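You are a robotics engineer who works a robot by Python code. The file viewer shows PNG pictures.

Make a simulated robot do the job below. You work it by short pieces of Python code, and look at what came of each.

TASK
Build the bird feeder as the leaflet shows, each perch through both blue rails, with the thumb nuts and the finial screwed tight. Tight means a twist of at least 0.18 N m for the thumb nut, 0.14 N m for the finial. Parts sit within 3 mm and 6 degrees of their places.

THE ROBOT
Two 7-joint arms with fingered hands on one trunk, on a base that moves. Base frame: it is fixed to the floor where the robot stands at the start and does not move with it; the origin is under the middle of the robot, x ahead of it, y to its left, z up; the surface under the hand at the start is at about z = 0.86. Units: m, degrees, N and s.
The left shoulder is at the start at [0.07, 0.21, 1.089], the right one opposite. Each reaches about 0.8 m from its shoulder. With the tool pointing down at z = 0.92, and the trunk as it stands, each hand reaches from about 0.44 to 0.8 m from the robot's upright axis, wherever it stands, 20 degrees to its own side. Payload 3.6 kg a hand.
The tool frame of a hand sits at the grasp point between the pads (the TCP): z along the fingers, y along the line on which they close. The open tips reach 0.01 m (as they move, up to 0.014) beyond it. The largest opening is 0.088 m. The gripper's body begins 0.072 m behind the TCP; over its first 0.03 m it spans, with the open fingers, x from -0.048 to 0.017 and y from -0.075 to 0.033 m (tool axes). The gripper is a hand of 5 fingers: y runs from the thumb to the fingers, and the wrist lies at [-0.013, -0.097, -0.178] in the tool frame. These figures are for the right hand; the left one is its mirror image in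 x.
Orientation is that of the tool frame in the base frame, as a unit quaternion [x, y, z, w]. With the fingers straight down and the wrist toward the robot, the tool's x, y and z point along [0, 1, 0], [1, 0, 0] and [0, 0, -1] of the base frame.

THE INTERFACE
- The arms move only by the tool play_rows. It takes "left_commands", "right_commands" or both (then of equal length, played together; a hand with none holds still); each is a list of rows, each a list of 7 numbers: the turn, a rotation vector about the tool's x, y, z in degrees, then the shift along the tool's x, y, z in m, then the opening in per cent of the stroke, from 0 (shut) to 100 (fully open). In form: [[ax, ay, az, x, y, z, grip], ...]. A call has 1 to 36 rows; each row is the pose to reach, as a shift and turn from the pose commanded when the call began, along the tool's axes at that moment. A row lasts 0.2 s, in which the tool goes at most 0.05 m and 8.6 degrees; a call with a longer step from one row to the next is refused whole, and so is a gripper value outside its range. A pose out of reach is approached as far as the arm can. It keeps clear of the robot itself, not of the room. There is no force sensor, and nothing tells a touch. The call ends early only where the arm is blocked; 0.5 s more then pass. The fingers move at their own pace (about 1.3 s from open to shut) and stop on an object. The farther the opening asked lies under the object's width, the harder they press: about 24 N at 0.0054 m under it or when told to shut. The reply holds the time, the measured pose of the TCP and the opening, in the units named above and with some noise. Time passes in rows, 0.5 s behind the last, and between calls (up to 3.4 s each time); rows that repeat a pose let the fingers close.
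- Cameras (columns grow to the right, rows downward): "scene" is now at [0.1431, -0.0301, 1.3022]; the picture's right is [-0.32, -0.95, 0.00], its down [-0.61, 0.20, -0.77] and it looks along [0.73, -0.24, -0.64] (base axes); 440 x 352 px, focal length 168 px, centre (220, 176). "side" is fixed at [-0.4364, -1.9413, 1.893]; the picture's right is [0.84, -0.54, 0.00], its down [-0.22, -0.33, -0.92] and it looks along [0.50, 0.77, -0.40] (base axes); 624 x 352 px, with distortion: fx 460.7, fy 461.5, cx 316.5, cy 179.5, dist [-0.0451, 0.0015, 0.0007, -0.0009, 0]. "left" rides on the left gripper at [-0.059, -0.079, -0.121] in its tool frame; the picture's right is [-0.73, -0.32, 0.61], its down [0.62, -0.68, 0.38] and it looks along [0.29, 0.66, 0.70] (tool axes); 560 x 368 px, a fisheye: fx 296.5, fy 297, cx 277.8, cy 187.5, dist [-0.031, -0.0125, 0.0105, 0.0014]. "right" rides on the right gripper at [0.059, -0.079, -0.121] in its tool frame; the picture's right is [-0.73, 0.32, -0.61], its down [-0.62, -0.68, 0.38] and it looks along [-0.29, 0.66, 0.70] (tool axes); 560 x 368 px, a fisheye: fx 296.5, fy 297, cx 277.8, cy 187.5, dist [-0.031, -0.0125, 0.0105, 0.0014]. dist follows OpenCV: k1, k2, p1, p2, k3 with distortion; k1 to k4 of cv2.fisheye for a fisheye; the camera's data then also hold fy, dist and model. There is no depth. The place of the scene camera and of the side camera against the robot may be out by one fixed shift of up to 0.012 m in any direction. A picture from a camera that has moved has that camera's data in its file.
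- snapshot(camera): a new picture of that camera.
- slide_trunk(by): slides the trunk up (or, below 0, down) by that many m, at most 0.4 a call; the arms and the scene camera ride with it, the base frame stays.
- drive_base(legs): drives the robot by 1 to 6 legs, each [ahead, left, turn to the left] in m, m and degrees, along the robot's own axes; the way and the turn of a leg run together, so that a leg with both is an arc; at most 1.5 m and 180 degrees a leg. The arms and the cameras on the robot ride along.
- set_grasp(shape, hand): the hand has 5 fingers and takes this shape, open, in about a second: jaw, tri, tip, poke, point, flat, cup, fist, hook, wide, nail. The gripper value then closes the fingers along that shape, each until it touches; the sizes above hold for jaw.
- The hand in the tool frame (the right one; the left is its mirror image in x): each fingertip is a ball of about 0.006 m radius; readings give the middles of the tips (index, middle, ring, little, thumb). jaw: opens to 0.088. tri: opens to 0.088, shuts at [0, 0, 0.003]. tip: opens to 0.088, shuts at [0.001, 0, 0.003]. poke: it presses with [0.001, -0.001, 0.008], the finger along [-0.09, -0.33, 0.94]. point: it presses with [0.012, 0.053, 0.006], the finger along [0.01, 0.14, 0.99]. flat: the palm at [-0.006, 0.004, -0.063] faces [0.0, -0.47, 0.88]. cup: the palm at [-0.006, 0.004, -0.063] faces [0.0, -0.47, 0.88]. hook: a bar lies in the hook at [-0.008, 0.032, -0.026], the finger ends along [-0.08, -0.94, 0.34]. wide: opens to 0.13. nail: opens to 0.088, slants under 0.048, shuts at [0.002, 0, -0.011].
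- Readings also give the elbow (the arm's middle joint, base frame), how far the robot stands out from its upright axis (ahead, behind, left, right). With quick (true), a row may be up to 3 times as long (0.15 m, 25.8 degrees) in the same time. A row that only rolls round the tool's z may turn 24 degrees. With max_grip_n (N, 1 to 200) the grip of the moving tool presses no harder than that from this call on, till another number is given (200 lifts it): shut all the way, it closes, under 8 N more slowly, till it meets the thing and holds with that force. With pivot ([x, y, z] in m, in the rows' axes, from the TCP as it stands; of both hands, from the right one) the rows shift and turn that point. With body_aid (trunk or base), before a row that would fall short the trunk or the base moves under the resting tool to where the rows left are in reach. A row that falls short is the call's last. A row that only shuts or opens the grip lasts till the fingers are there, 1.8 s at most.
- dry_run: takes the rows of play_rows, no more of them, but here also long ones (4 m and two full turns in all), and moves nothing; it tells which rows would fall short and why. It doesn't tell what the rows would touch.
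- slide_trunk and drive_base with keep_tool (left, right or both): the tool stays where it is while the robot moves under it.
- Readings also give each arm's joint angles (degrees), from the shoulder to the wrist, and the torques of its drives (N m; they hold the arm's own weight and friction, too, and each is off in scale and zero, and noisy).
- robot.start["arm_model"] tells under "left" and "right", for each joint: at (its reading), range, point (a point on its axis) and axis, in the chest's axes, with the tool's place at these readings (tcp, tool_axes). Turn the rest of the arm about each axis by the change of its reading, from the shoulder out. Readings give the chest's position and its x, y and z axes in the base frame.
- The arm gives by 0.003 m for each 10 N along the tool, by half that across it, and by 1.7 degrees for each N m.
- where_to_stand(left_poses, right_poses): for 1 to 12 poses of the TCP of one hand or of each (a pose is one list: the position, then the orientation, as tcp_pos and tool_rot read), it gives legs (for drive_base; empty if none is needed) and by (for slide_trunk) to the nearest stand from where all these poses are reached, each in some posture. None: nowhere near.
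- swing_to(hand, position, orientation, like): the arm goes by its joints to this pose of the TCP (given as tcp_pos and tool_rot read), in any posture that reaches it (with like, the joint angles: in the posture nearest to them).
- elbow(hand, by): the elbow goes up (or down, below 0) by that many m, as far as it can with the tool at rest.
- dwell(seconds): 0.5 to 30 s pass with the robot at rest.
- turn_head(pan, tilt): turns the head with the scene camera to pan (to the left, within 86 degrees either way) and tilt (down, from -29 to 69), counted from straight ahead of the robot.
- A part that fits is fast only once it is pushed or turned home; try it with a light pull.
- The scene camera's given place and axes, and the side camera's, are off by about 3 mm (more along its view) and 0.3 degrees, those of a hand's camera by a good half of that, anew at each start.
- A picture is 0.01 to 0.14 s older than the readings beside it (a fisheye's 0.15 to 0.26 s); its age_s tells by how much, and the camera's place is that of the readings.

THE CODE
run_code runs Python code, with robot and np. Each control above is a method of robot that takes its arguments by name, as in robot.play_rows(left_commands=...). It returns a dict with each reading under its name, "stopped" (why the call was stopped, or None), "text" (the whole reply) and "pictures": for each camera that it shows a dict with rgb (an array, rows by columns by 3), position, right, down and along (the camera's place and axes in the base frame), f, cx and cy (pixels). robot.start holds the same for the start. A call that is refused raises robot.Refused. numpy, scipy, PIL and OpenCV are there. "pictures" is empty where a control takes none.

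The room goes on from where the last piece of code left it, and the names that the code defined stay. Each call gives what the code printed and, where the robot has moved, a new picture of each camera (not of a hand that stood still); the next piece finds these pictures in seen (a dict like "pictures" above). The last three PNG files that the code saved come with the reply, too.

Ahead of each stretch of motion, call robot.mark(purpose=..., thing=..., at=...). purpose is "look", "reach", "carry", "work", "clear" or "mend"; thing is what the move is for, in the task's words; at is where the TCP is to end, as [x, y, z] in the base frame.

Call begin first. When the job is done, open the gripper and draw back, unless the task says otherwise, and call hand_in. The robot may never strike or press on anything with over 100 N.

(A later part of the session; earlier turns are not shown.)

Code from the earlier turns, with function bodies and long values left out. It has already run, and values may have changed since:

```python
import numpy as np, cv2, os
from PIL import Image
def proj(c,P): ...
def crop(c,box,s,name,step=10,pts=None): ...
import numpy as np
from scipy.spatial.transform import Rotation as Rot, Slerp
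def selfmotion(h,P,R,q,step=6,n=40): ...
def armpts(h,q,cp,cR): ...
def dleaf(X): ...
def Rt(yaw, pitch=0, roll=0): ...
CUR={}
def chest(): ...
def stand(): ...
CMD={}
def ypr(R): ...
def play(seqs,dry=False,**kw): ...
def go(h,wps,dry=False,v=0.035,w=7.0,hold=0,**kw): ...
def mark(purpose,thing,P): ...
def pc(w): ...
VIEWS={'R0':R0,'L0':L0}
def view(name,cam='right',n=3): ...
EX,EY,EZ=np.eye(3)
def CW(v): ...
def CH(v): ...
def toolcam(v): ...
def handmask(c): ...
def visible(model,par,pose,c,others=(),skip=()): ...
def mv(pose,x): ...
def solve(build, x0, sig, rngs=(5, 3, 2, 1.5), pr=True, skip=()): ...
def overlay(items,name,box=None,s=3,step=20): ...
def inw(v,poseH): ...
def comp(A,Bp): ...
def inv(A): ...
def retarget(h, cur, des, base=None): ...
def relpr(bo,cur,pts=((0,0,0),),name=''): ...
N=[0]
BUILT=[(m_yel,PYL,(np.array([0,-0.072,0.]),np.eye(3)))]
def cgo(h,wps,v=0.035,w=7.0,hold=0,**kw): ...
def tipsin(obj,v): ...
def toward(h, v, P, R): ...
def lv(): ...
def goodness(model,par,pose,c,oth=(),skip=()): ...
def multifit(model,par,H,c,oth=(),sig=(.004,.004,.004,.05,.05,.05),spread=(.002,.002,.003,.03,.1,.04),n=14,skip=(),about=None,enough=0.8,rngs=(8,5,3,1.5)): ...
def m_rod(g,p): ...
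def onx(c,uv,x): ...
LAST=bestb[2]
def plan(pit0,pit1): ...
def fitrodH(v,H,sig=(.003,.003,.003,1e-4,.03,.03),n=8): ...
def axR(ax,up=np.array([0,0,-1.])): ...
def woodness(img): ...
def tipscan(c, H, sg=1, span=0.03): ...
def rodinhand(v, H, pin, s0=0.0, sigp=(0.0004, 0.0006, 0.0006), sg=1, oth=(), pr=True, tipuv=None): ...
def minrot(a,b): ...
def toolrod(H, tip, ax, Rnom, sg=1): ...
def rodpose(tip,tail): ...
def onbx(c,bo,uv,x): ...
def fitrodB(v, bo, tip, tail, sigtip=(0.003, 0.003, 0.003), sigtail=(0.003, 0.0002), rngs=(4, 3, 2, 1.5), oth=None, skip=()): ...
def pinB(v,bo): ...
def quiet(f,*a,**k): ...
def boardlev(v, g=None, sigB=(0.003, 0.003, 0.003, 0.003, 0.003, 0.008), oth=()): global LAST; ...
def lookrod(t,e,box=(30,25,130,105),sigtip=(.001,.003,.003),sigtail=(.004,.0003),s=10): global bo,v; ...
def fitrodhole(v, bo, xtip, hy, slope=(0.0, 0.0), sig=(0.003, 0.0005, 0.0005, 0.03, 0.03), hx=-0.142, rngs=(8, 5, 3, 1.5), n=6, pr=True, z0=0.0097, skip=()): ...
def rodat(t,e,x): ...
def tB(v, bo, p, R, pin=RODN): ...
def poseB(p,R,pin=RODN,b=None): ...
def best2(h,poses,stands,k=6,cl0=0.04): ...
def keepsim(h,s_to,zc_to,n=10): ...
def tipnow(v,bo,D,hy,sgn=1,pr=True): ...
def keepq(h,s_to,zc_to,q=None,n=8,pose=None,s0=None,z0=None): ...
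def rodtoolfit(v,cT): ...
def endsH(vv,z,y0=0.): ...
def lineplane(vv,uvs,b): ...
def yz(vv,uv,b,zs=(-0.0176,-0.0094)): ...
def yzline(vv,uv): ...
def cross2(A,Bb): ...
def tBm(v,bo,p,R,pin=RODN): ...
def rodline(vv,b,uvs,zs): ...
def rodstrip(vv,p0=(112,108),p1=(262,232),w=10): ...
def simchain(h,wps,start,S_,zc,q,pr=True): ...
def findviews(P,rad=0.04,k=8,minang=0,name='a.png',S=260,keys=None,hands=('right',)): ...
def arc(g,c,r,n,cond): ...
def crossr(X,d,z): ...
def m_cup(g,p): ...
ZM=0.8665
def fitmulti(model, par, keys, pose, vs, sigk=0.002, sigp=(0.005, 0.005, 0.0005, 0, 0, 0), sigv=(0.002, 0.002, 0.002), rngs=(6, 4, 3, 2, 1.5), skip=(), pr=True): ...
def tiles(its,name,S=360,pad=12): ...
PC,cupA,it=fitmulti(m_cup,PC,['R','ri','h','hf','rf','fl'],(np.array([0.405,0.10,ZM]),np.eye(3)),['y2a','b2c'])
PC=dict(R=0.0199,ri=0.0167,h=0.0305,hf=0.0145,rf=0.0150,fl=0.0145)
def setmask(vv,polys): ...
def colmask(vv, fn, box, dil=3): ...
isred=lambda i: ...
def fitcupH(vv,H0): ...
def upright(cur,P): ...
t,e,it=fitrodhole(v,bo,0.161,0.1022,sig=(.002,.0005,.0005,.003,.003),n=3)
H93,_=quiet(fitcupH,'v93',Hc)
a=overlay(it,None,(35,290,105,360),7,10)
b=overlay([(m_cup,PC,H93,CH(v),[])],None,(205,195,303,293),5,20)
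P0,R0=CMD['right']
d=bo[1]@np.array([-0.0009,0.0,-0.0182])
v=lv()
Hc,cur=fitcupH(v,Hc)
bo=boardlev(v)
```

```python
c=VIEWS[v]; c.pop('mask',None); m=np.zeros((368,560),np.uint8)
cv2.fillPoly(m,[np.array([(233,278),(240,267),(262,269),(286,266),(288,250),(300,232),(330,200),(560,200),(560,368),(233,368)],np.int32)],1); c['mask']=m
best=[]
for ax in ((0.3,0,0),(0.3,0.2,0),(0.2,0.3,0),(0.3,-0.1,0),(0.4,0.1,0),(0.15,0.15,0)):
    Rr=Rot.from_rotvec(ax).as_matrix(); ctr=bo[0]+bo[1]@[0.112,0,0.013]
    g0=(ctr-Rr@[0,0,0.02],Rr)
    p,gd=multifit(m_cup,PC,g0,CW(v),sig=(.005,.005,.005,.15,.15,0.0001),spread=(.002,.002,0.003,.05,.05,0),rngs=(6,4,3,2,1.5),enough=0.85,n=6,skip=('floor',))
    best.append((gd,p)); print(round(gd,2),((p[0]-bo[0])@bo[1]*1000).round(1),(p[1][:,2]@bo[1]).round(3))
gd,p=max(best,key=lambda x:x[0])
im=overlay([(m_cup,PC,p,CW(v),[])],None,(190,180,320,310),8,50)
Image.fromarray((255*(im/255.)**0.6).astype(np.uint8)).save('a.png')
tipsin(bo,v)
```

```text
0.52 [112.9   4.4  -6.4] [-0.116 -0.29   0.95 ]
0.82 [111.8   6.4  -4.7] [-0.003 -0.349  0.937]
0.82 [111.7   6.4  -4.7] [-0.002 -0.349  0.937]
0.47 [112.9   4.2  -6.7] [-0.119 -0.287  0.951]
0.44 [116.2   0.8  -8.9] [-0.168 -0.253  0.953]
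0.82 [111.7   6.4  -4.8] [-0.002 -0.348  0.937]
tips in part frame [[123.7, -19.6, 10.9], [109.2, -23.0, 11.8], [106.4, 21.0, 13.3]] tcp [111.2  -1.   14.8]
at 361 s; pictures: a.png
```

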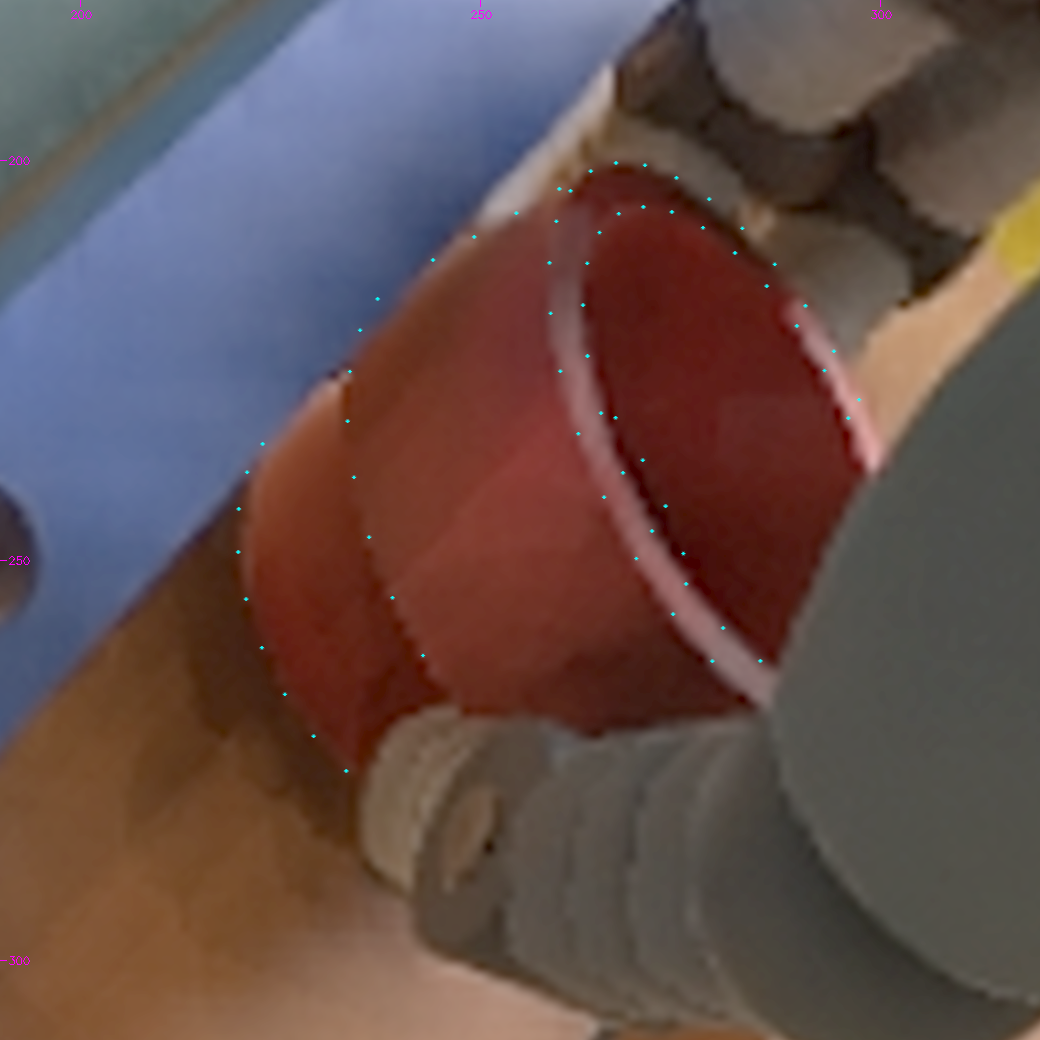

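```python
for k in ['v10','v14','v17','v20','v24','v28','v31','v91','v92','v93','v94','v95','v96']:
    t=np.array(VIEWS[k]['tips']); print(k,(t[[0,1,4]]*1000).round(1).tolist())
ims=[]
for k,P_ in (('y2a',cupA[0]),('b2c',cupA[0]),('y2b',cupA[0])):
    c=CW(k); P=P_+[0,0,0.015]; z=P-c['position']; z/=np.linalg.norm(z); x=np.cross(z,[0,0,1.]); x/=np.linalg.norm(x); y=np.cross(z,x); S=500; t=np.linspace(-.03,.03,S)
    Q=P+t[None,:,None]*x+t[:,None,None]*y; q_=proj(c,Q.reshape(-1,3)).reshape(S,S,2).astype(np.float32)
    im=cv2.remap(np.asarray(c['rgb']),q_[...,0],q_[...,1],cv2.INTER_LANCZOS4); im=(255*(im/255.)**0.6).astype(np.uint8)
    for a in range(-30,31,5): cv2.line(im,(int((a+30)/60*S),S-12),(int((a+30)/60*S),S),(255,0,255),1)
    ims.append(im)
Image.fromarray(np.concatenate(ims,1)).save('a.png')
ims=[(255*(crop(VIEWS[k],(200,190,310,300),5,None,200)/255.)**0.6).astype(np.uint8) for k in ('v91','v93','v95')]
Image.fromarray(np.concatenate(ims,1)).save('b.png')
```

```text
v10 [[2.3, 8.8, 3.1], [-8.6, 6.7, 4.8], [0.7, -15.1, 1.5]]
v14 [[8.0, 8.0, 3.8], [-7.7, 8.8, 2.3], [-0.1, -12.6, 1.8]]
v17 [[7.0, 23.6, 2.0], [-7.4, 23.2, 2.5], [0.1, -25.2, 2.3]]
v20 [[7.3, 11.2, 3.3], [-6.7, 11.6, 4.1], [-0.2, -13.2, 1.9]]
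v24 [[8.2, 10.2, 3.2], [-8.0, 10.3, 2.9], [-0.5, -12.7, 2.5]]
v28 [[6.6, 9.3, 3.4], [-5.4, 7.5, 2.6], [0.2, -15.0, 1.1]]
v31 [[6.4, 9.8, 3.5], [-7.3, 8.3, 1.6], [0.2, -15.0, 1.1]]
v91 [[7.1, 35.5, 3.3], [-7.2, 34.9, 2.4], [0.8, -35.2, 3.2]]
v92 [[6.9, 21.1, 3.7], [-7.2, 20.7, 2.8], [-0.1, -24.5, 3.2]]
v93 [[6.9, 21.1, 3.7], [-7.2, 20.7, 2.8], [-0.1, -24.5, 3.2]]
v94 [[6.9, 21.1, 3.7], [-7.2, 20.7, 2.8], [-0.1, -24.5, 3.2]]
v95 [[6.9, 21.1, 3.7], [-7.3, 21.5, 2.5], [0.7, -24.0, 2.4]]
v96 [[8.6, 20.9, 2.6], [-6.3, 21.1, 3.5], [0.2, -22.5, 1.7]]
at 361 s; pictures: a.png, b.png
```

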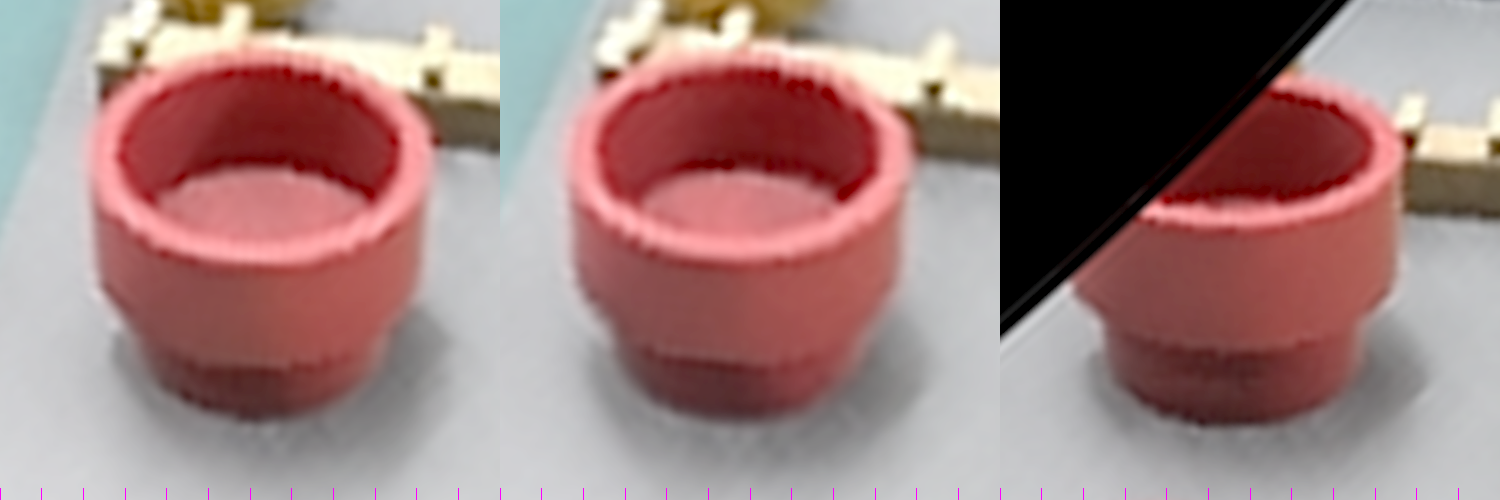

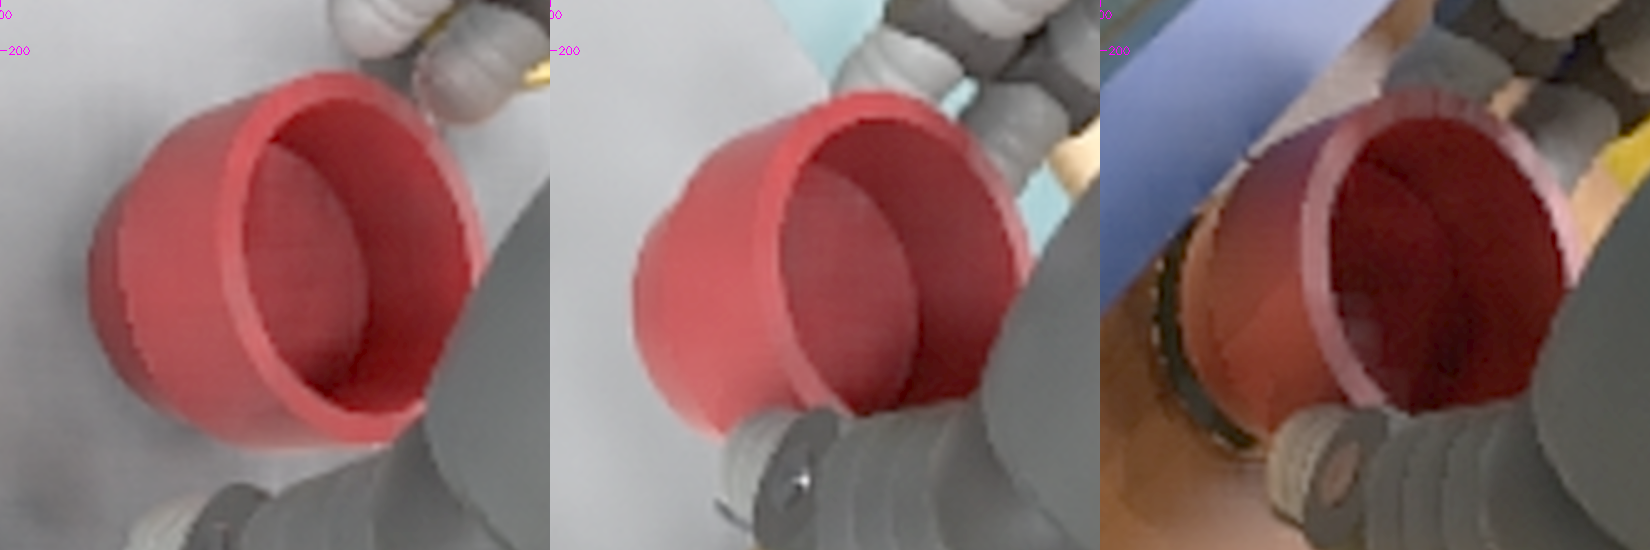

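```python
def m_cup(g,p):
    R,ri,h,hf,rf,fl=p['R'],p['ri'],p['h'],p['hf'],p['rf'],p['fl']
    g.cur='top'; g.circle((0,0,h),R,n=32); g.circle((0,0,h),ri,n=28)
    g.cur='sh'; arc(g,(0,0,hf),R,32,lambda X,d,r:(d*r).sum(1)>0.1)
    g.cur='foot'; arc(g,(0,0,0),rf,40,lambda X,d,r:((d*r).sum(1)>0.05)&(crossr(X,d,hf)>R+0.0003))
    g.cur='floor'; arc(g,(0,0,fl),ri,28,lambda X,d,r:crossr(X,d,h)<ri-0.001)
    g.cur='side'
    if np.hypot(*g.cam[:2])>R*2: g.sil((0,0,hf),(0,0,h),R,4)
    else: g.add(np.zeros((8,3)),EZ,False)
PC0=dict(R=0.020,ri=0.0168,h=0.029,hf=0.0125,rf=0.016,fl=0.013)
colmask('v91',isred,(200,190,310,300))
items=[('y2a',(cupA[0]+[0.001,0,0],np.eye(3))),('b2c',(cupA[0]-[0.001,0,0],np.eye(3))),('v90',(np.array([0.7142,0.2234,ZM]),np.eye(3))),('v91',(np.array([0.7159,0.2252,ZM]),np.eye(3))),('v96',(p[0]+p[1][:,2]*0.002,p[1]))]
keys=['ri','h','hf','fl','rf']
def build(x):
    par=dict(PC0); par.update({k:PC0[k]+x[i] for i,k in enumerate(keys)})
    return [(m_cup,par,mv(po,x[5+6*j:11+6*j]),CW(vv),[]) for j,(vv,po) in enumerate(items)]
sig=[.001,.002,.002,.002,.0003]+[.003,.003,.004,0,0,0]*4+[.003,.003,.003,.05,.05,0]
x,sd=solve(build,np.zeros(len(sig)),sig,(2.5,2,1.5,1.5)); it=build(x); PC=it[0][1]
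print({k:round(z*1000,1) for k,z in PC.items()},(sd[:5]*1000).round(1)); print([i[2][0].round(4) for i in it])
p=it[-1][2]; print(((p[0]-bo[0])@bo[1]*1000).round(1),(p[1][:,2]@bo[1]).round(3))
tiles(it,'a.png',330,5)
q=np.array(CUR['right_joint angles']); S=stand(); zc=CUR['chest position'][2]
for a in (10,15,20):
    Rr=Rot.from_rotvec(bo[1][:,0]*np.radians(-a)).as_matrix()
    print(a,(Rr@p[1][:,2]@bo[1]).round(3)); simchain('right',[(CMD['right'][0]+[0,0,0.003],Rr@CMD['right'][1],0)],CMD['right'],S,zc,q)
```

```text
fit n/med px: [(109, 0.14), (107, 0.16), (91, 0.12), (100, 0.18), (63, 0.18)]
{'R': 20.0, 'ri': np.float64(16.9), 'h': np.float64(29.3), 'hf': np.float64(13.2), 'rf': np.float64(15.5), 'fl': np.float64(12.4)} [0.1 0.3 0.3 0.3 0.2]
[array([0.4042, 0.0999, 0.8662]), array([0.4018, 0.0983, 0.8671]), array([0.7148, 0.223 , 0.8667]), array([0.7166, 0.2248, 0.8665]), array([0.7238, 0.7225, 0.8738])]
[111.9   7.6  -2. ] [ 0.005 -0.361  0.933]
10 [ 0.005 -0.193  0.981]
     [0.729 0.718 0.894] [12.  9. -9.] [  83.   61. -120.   79.   38.  -62.  103.] [19, 0.032, 'leaf', 0.0002]
15 [ 0.005 -0.107  0.994]
     [0.729 0.718 0.894] [ 12.  14. -10.] [  82.   60. -121.   81.   32.  -65.  108.] [16, 0.023, 'leaf', 0.0001]
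20 [ 0.005 -0.02   1.   ]
     [0.729 0.718 0.894] [ 13.  19. -11.] [  81.   59. -122.   82.   27.  -69.  112.] [12, 0.015, 'leaf', 0.0002]
at 361 s; pictures: a.png
```

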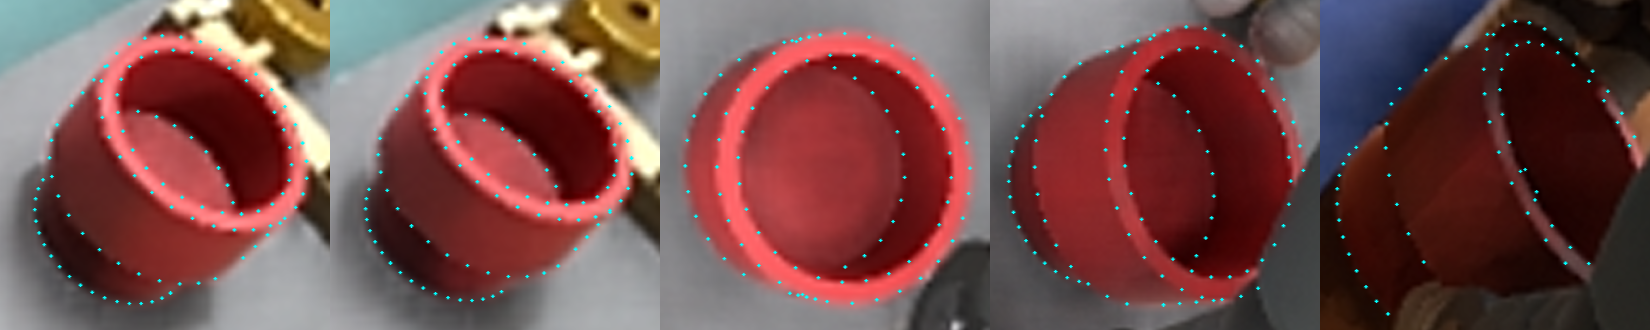

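```python
cp,cR=chest()
Rr=Rot.from_rotvec(bo[1][:,0]*np.radians(-16)).as_matrix(); Pt,Rt_=CMD['right'][0]+[0,0,0.003],Rr@CMD['right'][1]
q1=simchain('right',[(Pt,Rt_,0)],CMD['right'],S,zc,q)
for qq in selfmotion('right',cR.T@(Pt-cp),cR.T@Rt_,q1,step=8,n=8):
    X,rad=armpts('right',qq,cp,cR); d=dleaf(X)-rad; i=d.argmin(); print(qq.round(0),'elbow',X[9].round(3),'leaf %.3f'%d[i],i,X[i].round(3))
```

```text
[0.729 0.718 0.894] [ 12.  15. -10.] [  82.   60. -121.   81.   31.  -66.  109.] [15, 0.021, 'leaf', 0.0001]
[ 48.  62. -72.  82.  17. -74.  93.] elbow [0.55  0.441 1.155] leaf 0.003 7 [0.514 0.438 1.169]
[ 52.  63. -78.  82.  19. -73.  95.] elbow [0.553 0.444 1.164] leaf 0.008 7 [0.517 0.441 1.176]
[ 57.  63. -84.  82.  21. -72.  97.] elbow [0.555 0.448 1.172] leaf 0.014 7 [0.519 0.444 1.183]
[ 61.  63. -90.  82.  23. -72.  99.] elbow [0.557 0.452 1.18 ] leaf 0.017 12 [0.569 0.548 1.128]
[ 65.  63. -97.  82.  24. -71. 101.] elbow [0.559 0.457 1.188] leaf 0.019 12 [0.57  0.55  1.133]
[  69.   63. -103.   82.   26.  -70.  103.] elbow [0.56  0.461 1.196] leaf 0.021 12 [0.571 0.553 1.138]
[  74.   62. -109.   82.   27.  -69.  105.] elbow [0.561 0.467 1.204] leaf 0.023 13 [0.575 0.587 1.122]
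[  78.   61. -115.   82.   29.  -68.  107.] elbow [0.561 0.472 1.213] leaf 0.023 13 [0.575 0.59  1.126]
[  82.   60. -121.   81.   31.  -66.  109.] elbow [0.56  0.481 1.22 ] leaf 0.025 13 [0.576 0.595 1.129]
[  86.   59. -127.   82.   33.  -65.  112.] elbow [0.561 0.486 1.23 ] leaf 0.024 13 [0.575 0.596 1.135]
[  89.   57. -134.   82.   34.  -64.  114.] elbow [0.559 0.494 1.238] leaf 0.024 13 [0.574 0.6   1.139]
[  93.   55. -140.   82.   36.  -62.  117.] elbow [0.558 0.503 1.247] leaf 0.025 13 [0.573 0.605 1.144]
[  96.   53. -145.   82.   38.  -61.  119.] elbow [0.555 0.513 1.256] leaf 0.024 14 [0.576 0.634 1.121]
at 361 s; pictures: none, as the robot has not moved
```

```python
def fitcupW(vv,bo,g0,n=8):
    c=VIEWS[vv]; m=np.zeros((368,560),np.uint8)
    cv2.fillPoly(m,[np.array([(232,278),(239,267),(262,269),(286,266),(288,250),(300,232),(330,200),(560,200),(560,368),(232,368)],np.int32)],1)
    old=c.get('mask'); c['mask']=m
    p,gd=multifit(m_cup,PC,g0,CW(vv),sig=(.004,.004,.004,.15,.15,0.0001),spread=(.0015,.0015,0.002,.08,.08,0),rngs=(6,4,3,2,1.5),enough=0.8,n=n,about=g0[0]+g0[1][:,2]*0.02)
    print(vv,'cup on board',((p[0]-bo[0])@bo[1]*1000).round(1),'axis',(p[1][:,2]@bo[1]).round(3),'good %.2f'%gd)
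    im=overlay([(m_cup,PC,p,CW(vv),[])],None,(190,180,320,310),7,50); Image.fromarray((255*(im/255.)**0.6).astype(np.uint8)).save('a.png')
    c.pop('mask'); return p
cur=p; Rr=Rot.from_rotvec(bo[1][:,0]*np.radians(-14)).as_matrix()
des=(bo[0]+bo[1]@[0.112,0.0015,-0.001],Rr@cur[1])
w=retarget('right',cur,des); print((w[0]-CMD['right'][0])*1000)
mark('mend','red cup',w[0])
go('right',[(w[0],w[1],0)],w=2.0,hold=4,max_grip_n=12)
Hp=comp(inv(toolcam(v)),cur)
N[0]+=1; v=lv(); view(v,'right',3)
bo=boardlev(v); cur=fitcupW(v,bo,comp(toolcam(v),Hp)); _=tipsin(bo,v)
```

```text
[1.79111432 0.1010508  1.805554  ]
right P [0.7315 0.7214 0.8929] ypr [12.44 12.96 -9.82] err mm [0.5 3.  0. ] open 0.0304 
   q [81.7, 61.1, -119.4, 81.7, 32.8, -65.3, 106.3] tq [10.32, 0.68, 3.78, -0.69, -0.32, 0.09, 0.19] elbow [0.563 0.476 1.22 ] clear {'leaf': 0.027, 'table': 0.097}
   stand [ 0.038  0.433 67.7  ] chest z 1.2591 t 363.9
   board [0.7303 0.6093 0.8767] [89.6  -0.06  0.1 ] good 0.77 n 206
v97 cup on board [112.9   3.8  -0.6] axis [ 0.004 -0.126  0.992] good 0.75
tips in part frame [[123.8, -19.4, 17.2], [109.8, -21.7, 20.2], [107.3, 19.7, 10.8]] tcp [112.2  -1.2  17.5]
at 364 s; pictures: scene, right, side, a.png
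```

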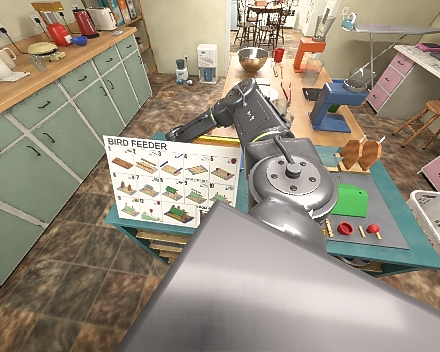

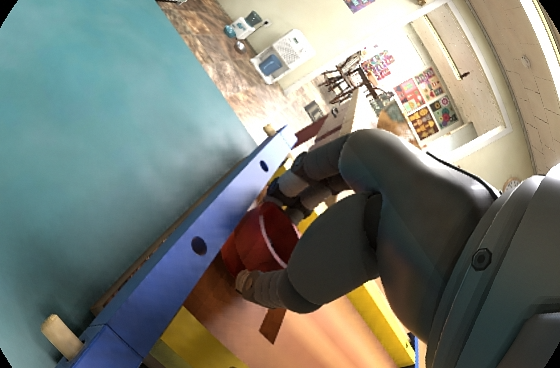

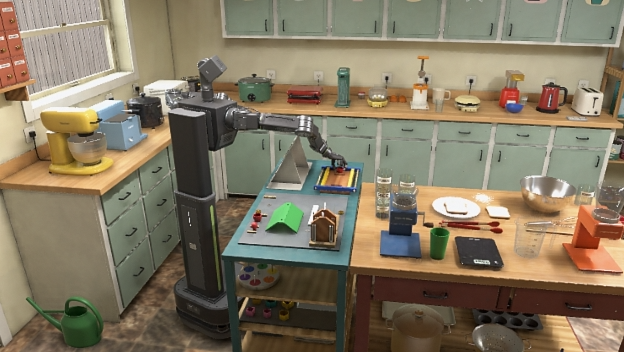

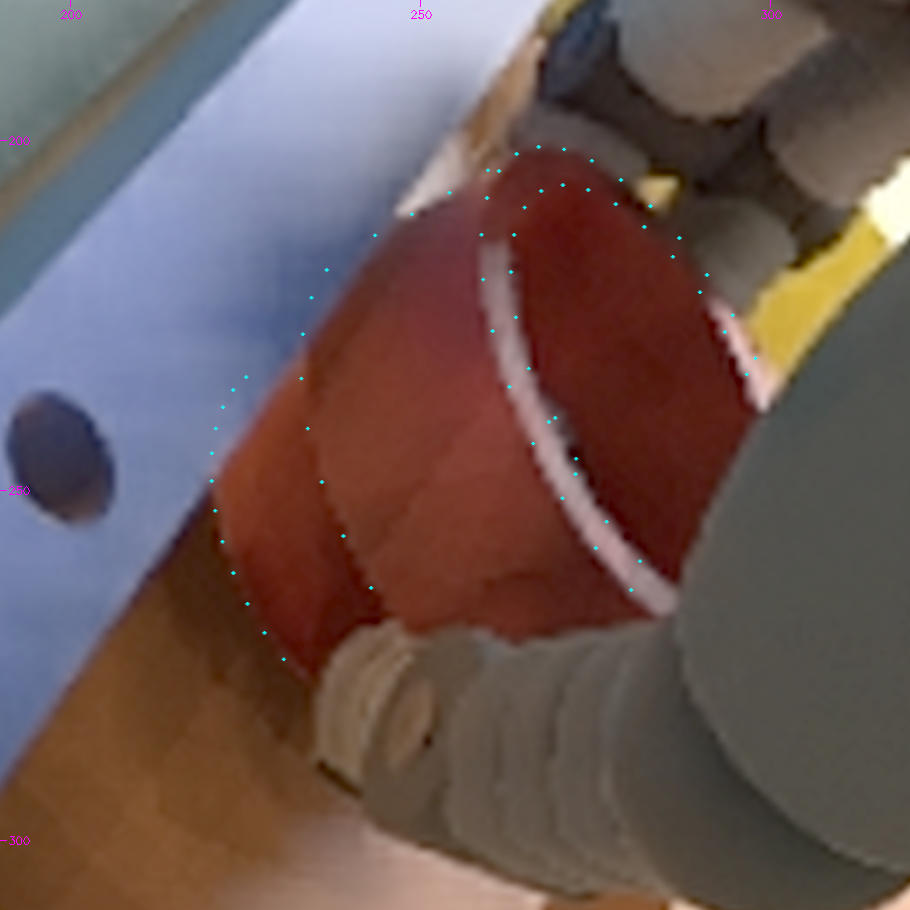

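```python
P0,R0=CMD['right']
d1=bo[1]@np.array([-0.0007,-0.0042,-0.0003]); d2=bo[1]@np.array([-0.0007,-0.0044,-0.0028])
go('right',[(P0+d1,R0,0,0.0015),(P0+d2,R0,0,0.0015)],hold=4,max_grip_n=12)
Hp=comp(inv(toolcam(v)),cur)
N[0]+=1; v=lv(); view(v,'right',3)
bo=boardlev(v); cur=fitcupW(v,bo,comp(toolcam(v),Hp)); _=tipsin(bo,v)
```

```text
right P [0.7327 0.7205 0.8927] ypr [12.43 13.02 -9.72] err mm [-2.6  2.8  2.7] open 0.0304 
   q [81.4, 61.1, -119.1, 80.8, 33.0, -64.5, 105.8] tq [7.45, 0.91, 2.01, -0.45, 0.27, 0.21, 0.15] elbow [0.56  0.477 1.22 ] clear {'leaf': 0.029, 'table': 0.097}
   stand [ 0.038  0.433 67.7  ] chest z 1.2583 t 366.0
   board [0.7296 0.6096 0.8755] [89.63 -0.1   0.15] good 0.84 n 206
v98 cup on board [112.6   0.5  -1.4] axis [ 0.028 -0.11   0.994] good 0.82
tips in part frame [[123.2, -22.3, 16.3], [109.2, -24.6, 19.3], [106.7, 16.9, 9.9]] tcp [111.7  -4.1  16.6]
at 366 s; pictures: scene, side, a.png
```

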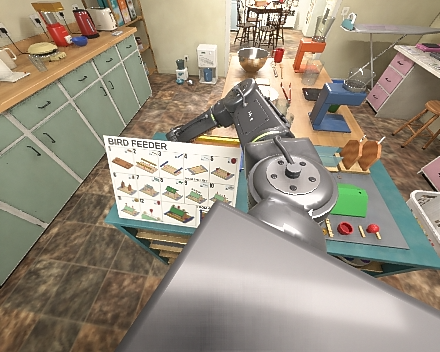

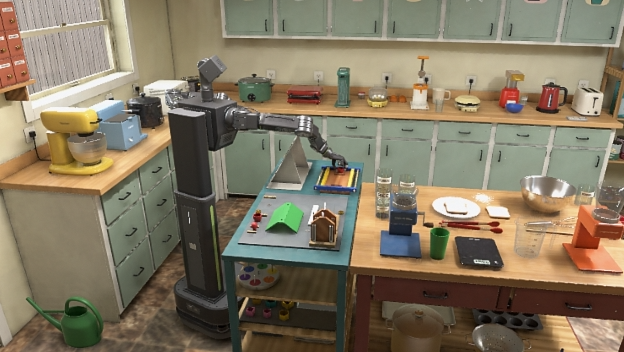

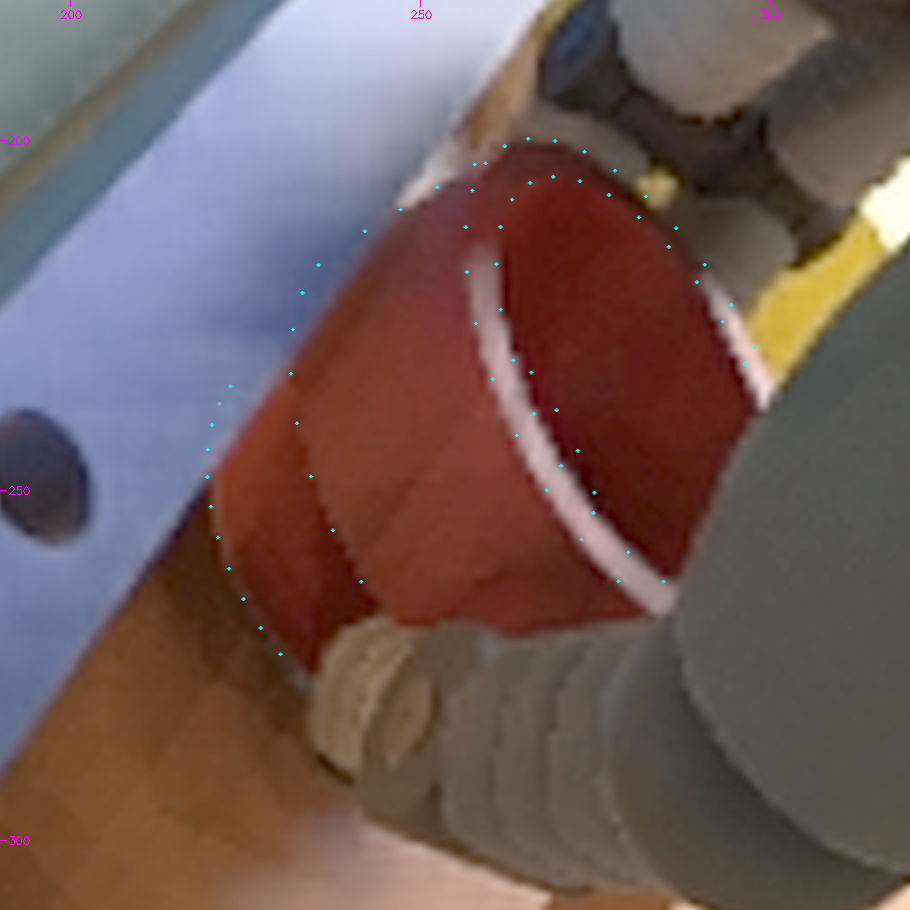

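```python
P0,R0=CMD['right']
P1=P0+[-0.002,0,0.0025]
s=[(P1,R0,0)]+[(P1,R0,pc(0.052))]*7
play({'right':s},max_grip_n=12)
N[0]+=1; v=lv(); view(v,'right',3)
bo=boardlev(v); 
g0=(bo[0]+bo[1]@[0.112,0,-0.012],np.eye(3))
cur=fitcupW(v,bo,g0); _=tipsin(bo,v)
```

```text
right P [0.7338 0.7219 0.896 ] ypr [12.53 12.79 -9.86] err mm [0.4 4.2 3.5] open 0.0537 
   q [81.7, 61.4, -119.0, 81.3, 33.0, -64.9, 105.5] tq [8.02, -0.11, 3.1, 0.69, 0.23, 0.39, 0.27] elbow [0.563 0.472 1.219] clear {'leaf': 0.028, 'table': 0.099}
   stand [ 0.038  0.433 67.7  ] chest z 1.2585 t 369.2
   board [0.7292 0.6095 0.877 ] [89.58 -0.12  0.21] good 0.80 n 208
v99 cup on board [112.9   4.1  -5.7] axis [ 0.036 -0.013  0.999] good 0.32
tips in part frame [[125.6, -34.9, 21.4], [111.4, -37.4, 23.5], [103.3, 26.7, 8.7]] tcp [111.3  -4.7  18.2]
at 369 s; pictures: scene, right, side, a.png
```

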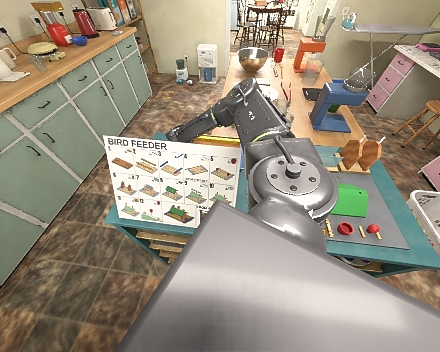

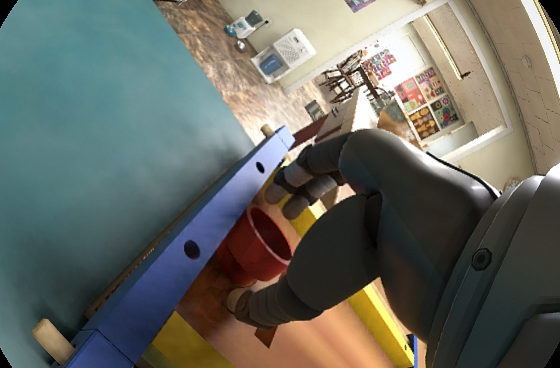

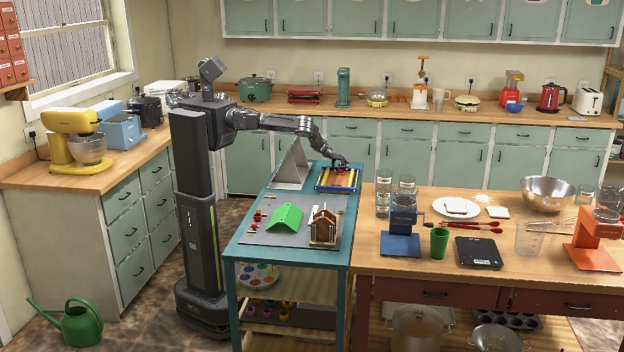

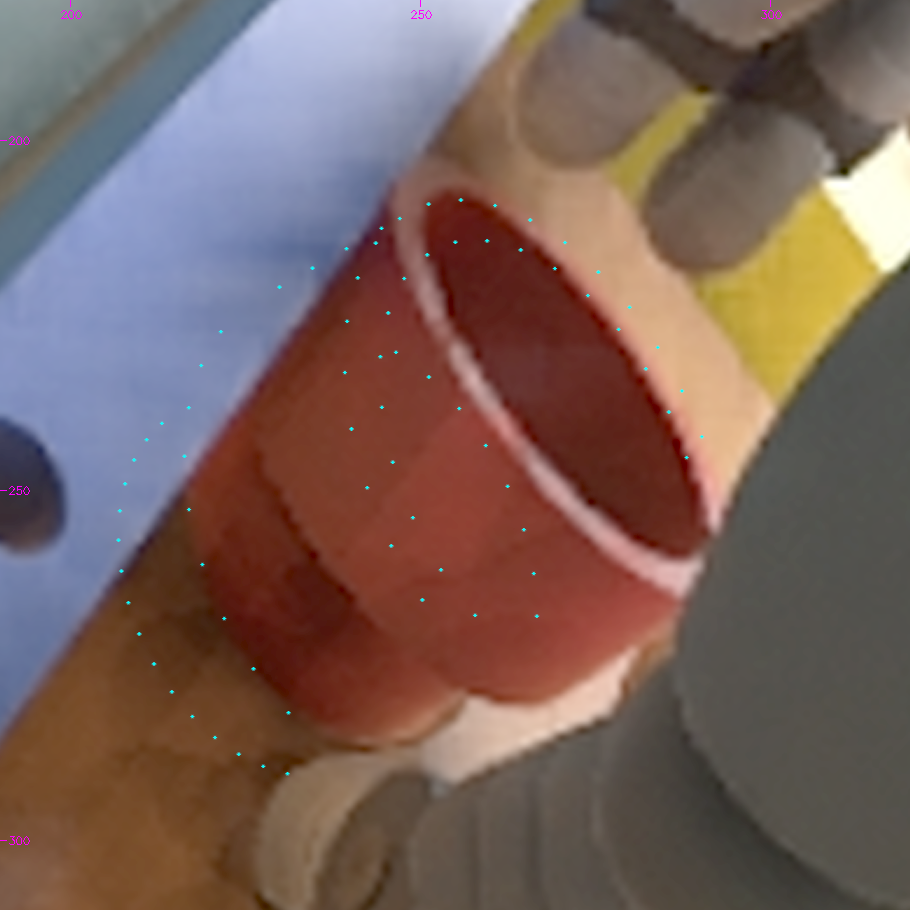

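```python
def fitcupS(vv,bo,hx,axes,maskpoly=None):
    c=VIEWS[vv]; c.pop('mask',None); m=handmask(c).copy()
    m[190:300,200:296]=0
    if maskpoly is not None: cv2.fillPoly(m,[np.array(maskpoly,np.int32)],1)
    c['mask']=m; best=[]; oth=[(mm,pp,comp(bo,po)) for mm,pp,po in BUILT]
    for ax,ctr in axes:
        Rr=minrot(EZ,bo[1]@np.array([ax[0],ax[1],1.])); g0=(bo[0]+bo[1]@np.array(ctr),Rr)
        p,gd=multifit(m_cup,PC,g0,CW(vv),oth=oth,sig=(.005,.005,.005,.15,.15,0.0001),spread=(.002,.002,0.002,.05,.05,0),rngs=(6,4,3,2,1.5),enough=0.85,n=5)
        best.append((gd,p))
    gd,p=max(best,key=lambda x:x[0])
    print(vv,'cup on board',((p[0]-bo[0])@bo[1]*1000).round(1),'axis',(p[1][:,2]@bo[1]).round(3),'good %.2f'%gd)
    hole=(lambda g,pp:g.circle((hx,0,0),0.0165,n=60),{},bo,CW(vv),[])
    im=overlay([(m_cup,PC,p,CW(vv),oth)],None,(190,180,320,310),7,50)
    for q_ in visible(*hole)[0]: cv2.circle(im,(int((q_[0]-190)*7),int((q_[1]-180)*7)),1,(255,255,0),-1)
    Image.fromarray((255*(im/255.)**0.6).astype(np.uint8)).save('a.png'); c.pop('mask'); return p
cur=fitcupS(v,bo,0.112,[((0.15,-0.3),(0.111,0.003,0)),((0.1,-0.2),(0.112,0.002,0)),((0.2,-0.3),(0.11,0.002,0))])
```

```text
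v99 cup on board [111.7   0.5  -7.2] axis [ 0.088 -0.313  0.946] good 0.70
at 369 s; pictures: a.png
```

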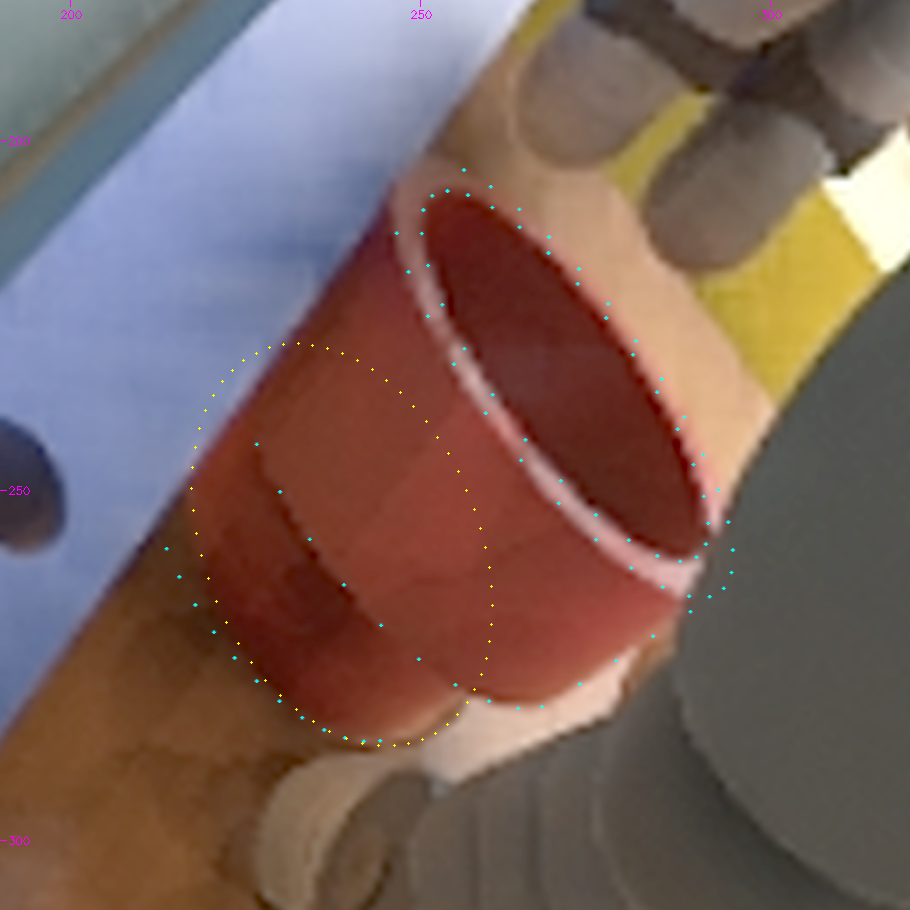

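```python
cup99=cur; bo99=bo; v99=v
ax=cur[1][:,2]; ctr=cur[0]+ax*0.027+bo[1]@[0.0006,0.0008,0.0008]
Rn=minrot(EZ,ax)@Rt(8,1,0); print(ypr(Rn))
w=toward('right',v,ctr+ax*0.004,Rn); P0,R0=CMD['right']
wm=(0.5*(P0+w[0])+[0,0,0.008],Rot.from_rotvec(0.5*Rot.from_matrix(w[1]@R0.T).as_rotvec()).as_matrix()@R0)
wps=[(P0+[0,0,0.005],R0,pc(0.056),0.005),(wm[0],wm[1],pc(0.056)),(w[0],w[1],pc(0.056))]
q=np.array(CUR['right_joint angles']); simchain('right',wps,CMD['right'],stand(),CUR['chest position'][2],q)
mark('mend','red cup',w[0])
cgo('right',wps,w=4.0,hold=4,max_grip_n=12)
N[0]+=1; v=lv(); view(v,'right',3)
bo=boardlev(v)
cur=fitcupS(v,bo,0.112,[((0.088,-0.313),(0.1117,0.0005,-0.007)),((0.088,-0.313),(0.113,0.002,-0.0055))]); _=tipsin(bo,v); _=tipsin(cur,v)
```

```text
[  7.6545922  -17.99853727  -2.30469534]
     [0.733 0.718 0.898] [ 12.  13. -10.] [  82.   61. -119.   80.   33.  -65.  105.] [16, 0.027, 'leaf', 0.0]
     [0.734 0.72  0.903] [ 9. -2. -6.] [  84.   62. -115.   73.   56.  -58.   88.] [20, 0.042, 'leaf', 0.0001]
     [0.736 0.722 0.898] [  7. -18.  -3.] [  81.   59. -111.   56.   82.  -56.   66.] [25, 0.048, 'leaf', 0.0002]
right P [0.7362 0.7241 0.898 ] ypr [  7.17 -17.29  -2.43] err mm [ 0.6  2.5 -0.4] open 0.057 
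   q [82.4, 59.8, -111.5, 59.3, 80.5, -56.8, 67.5] tq [11.15, -0.1, 3.94, -0.16, 0.19, 0.29, 0.12] elbow [0.562 0.484 1.221] clear {'leaf': 0.05}
   stand [ 0.038  0.433 67.7  ] chest z 1.2551 t 372.6
   board [0.7303 0.6097 0.8757] [89.82  0.06  0.06] good 0.81 n 195
v100 cup on board [112.3   1.7  -6.6] axis [ 0.067 -0.31   0.948] good 0.70
tips in part frame [[126.0, -38.6, 7.6], [111.9, -39.1, 9.3], [110.0, 26.5, 29.2]] tcp [114.7  -7.2  21.5]
tips in part frame [[33.9, 12.0, 26.8], [33.9, -2.2, 27.6], [-34.7, -4.2, 26.1]] tcp [-0.3  0.4 29.5]
at 373 s; pictures: scene, right, side, a.png
```

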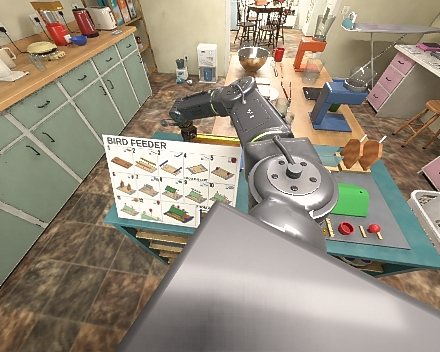

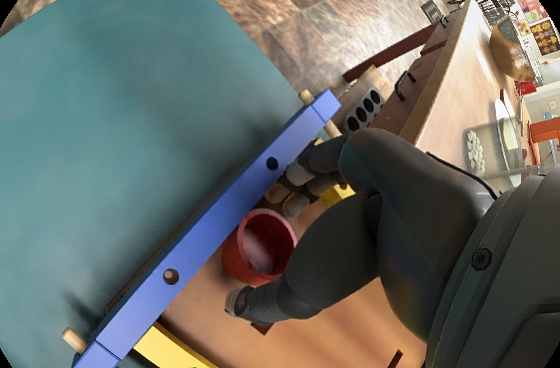

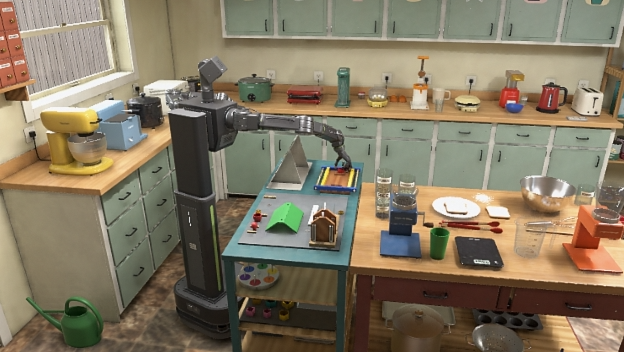

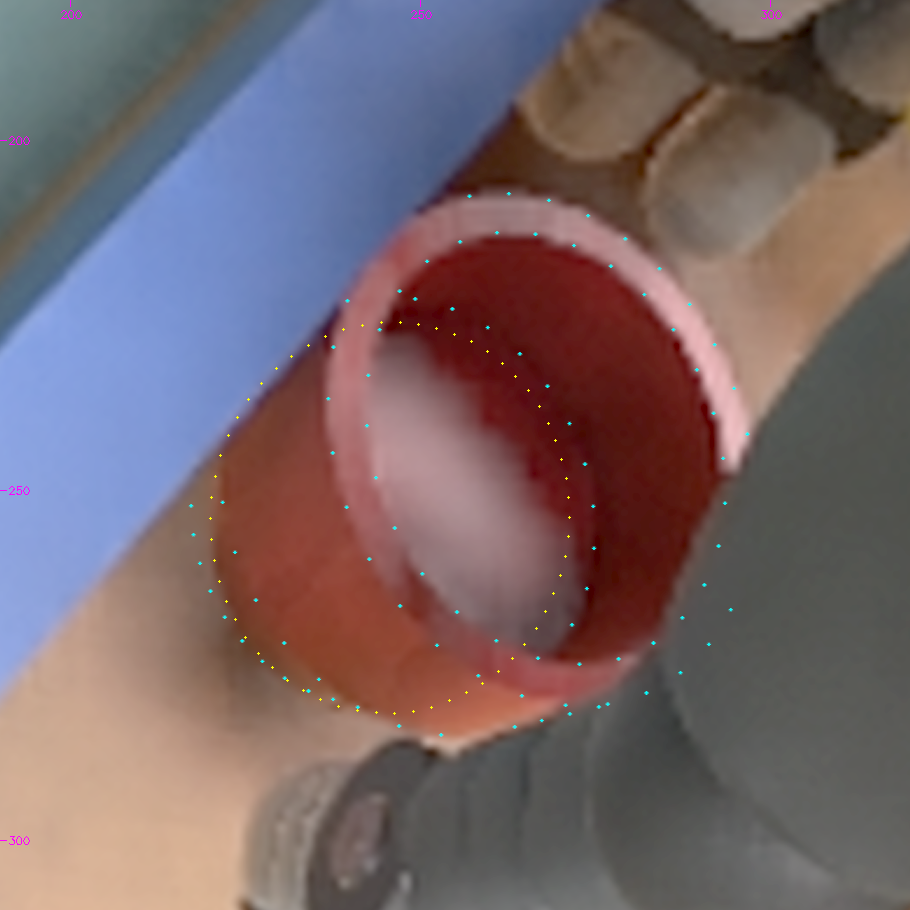

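```python
PCold=dict(PC); PC={k:z*0.99 for k,z in PC.items()}
P0,R0=CMD['right']; ax=cur[1][:,2]
s=[(P0,R0,pc(0.044))]*3+[(P0-ax*0.0012,R0,pc(0.044)),(P0-ax*0.0024,R0,pc(0.044))]+[(P0-ax*0.0024,R0,0)]*7
play({'right':s},max_grip_n=12)
N[0]+=1; v=lv(); view(v,'right',3)
bo=boardlev(v)
THUMB=[(232,280),(240,269),(262,271),(286,268),(288,250),(300,232),(330,200),(560,200),(560,368),(232,368)]
cur=fitcupS(v,bo,0.112,[((0.067,-0.31),(0.1127,0.0018,-0.0058)),((0.03,-0.25),(0.113,0.002,-0.0055))],THUMB); _=tipsin(bo,v); _=tipsin(cur,v)
```

```text
right P [0.7348 0.7238 0.8972] ypr [  7.21 -17.72  -2.47] err mm [-0.1  2.3  1.1] open 0.024 
   q [82.1, 59.9, -111.5, 59.5, 80.6, -56.7, 67.5] tq [11.23, 1.42, 3.54, -1.98, -0.47, 0.25, 0.07] elbow [0.56  0.485 1.221] clear {'leaf': 0.048}
   stand [ 0.038  0.433 67.7  ] chest z 1.2551 t 376.5
   board [0.7298 0.6103 0.8772] [89.75  0.05  0.03] good 0.81 n 192
v101 cup on board [111.9   4.1  -5.2] axis [ 0.088 -0.299  0.95 ] good 0.47
tips in part frame [[124.3, -20.5, 10.1], [109.1, -25.6, 10.2], [110.3, 13.8, 21.9]] tcp [114.2  -5.   19.3]
tips in part frame [[18.7, 10.7, 23.0], [23.8, -4.5, 23.2], [-17.3, -4.0, 22.7]] tcp [ 1.3 -0.  26.1]
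at 377 s; pictures: scene, right, side, a.png
```

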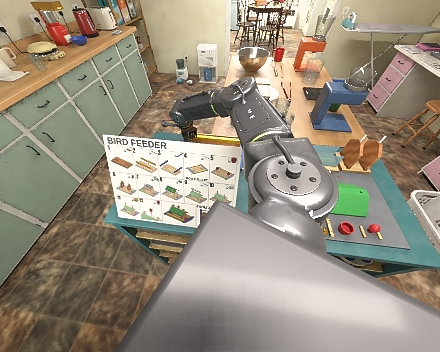

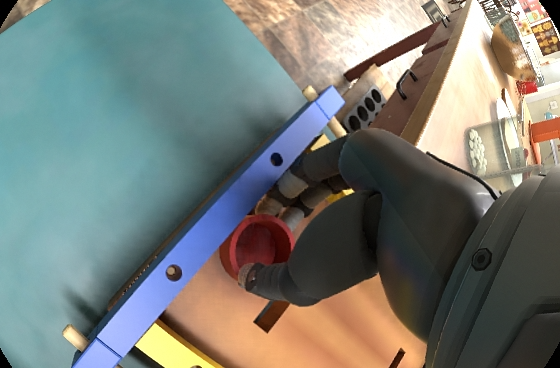

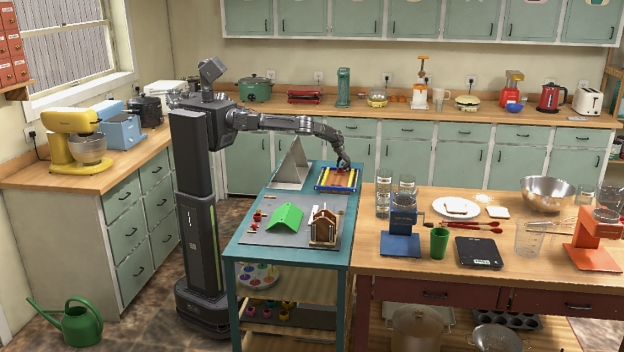

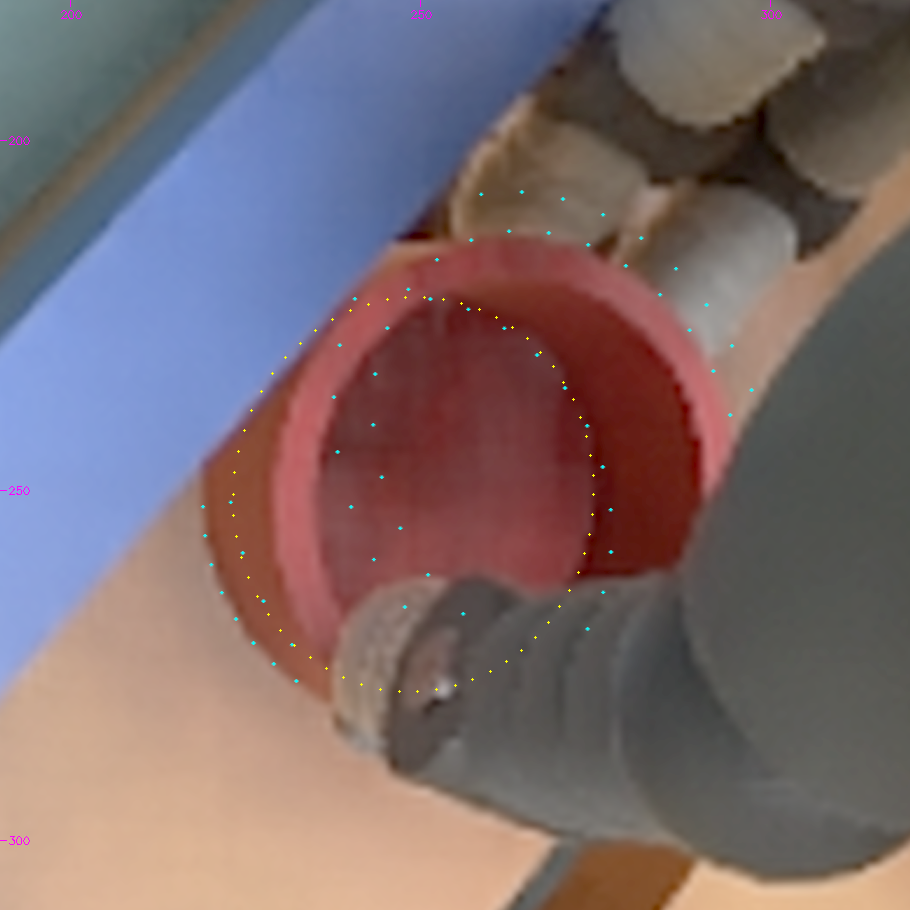

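```python
THUMB=[(236,282),(238,268),(247,260),(262,260),(272,262),(287,260),(288,250),(300,232),(330,200),(560,200),(560,368),(236,368)]
cur=fitcupS(v,bo,0.112,[((0.0,0.0),(0.112,0.0,-0.013))],THUMB); _=tipsin(bo,v)
```

```text
v101 cup on board [113.   -0.7 -11.8] axis [-0.016  0.003  1.   ] good 0.92
tips in part frame [[124.3, -20.5, 10.1], [109.1, -25.6, 10.2], [110.3, 13.8, 21.9]] tcp [114.2  -5.   19.3]
at 377 s; pictures: a.png
```

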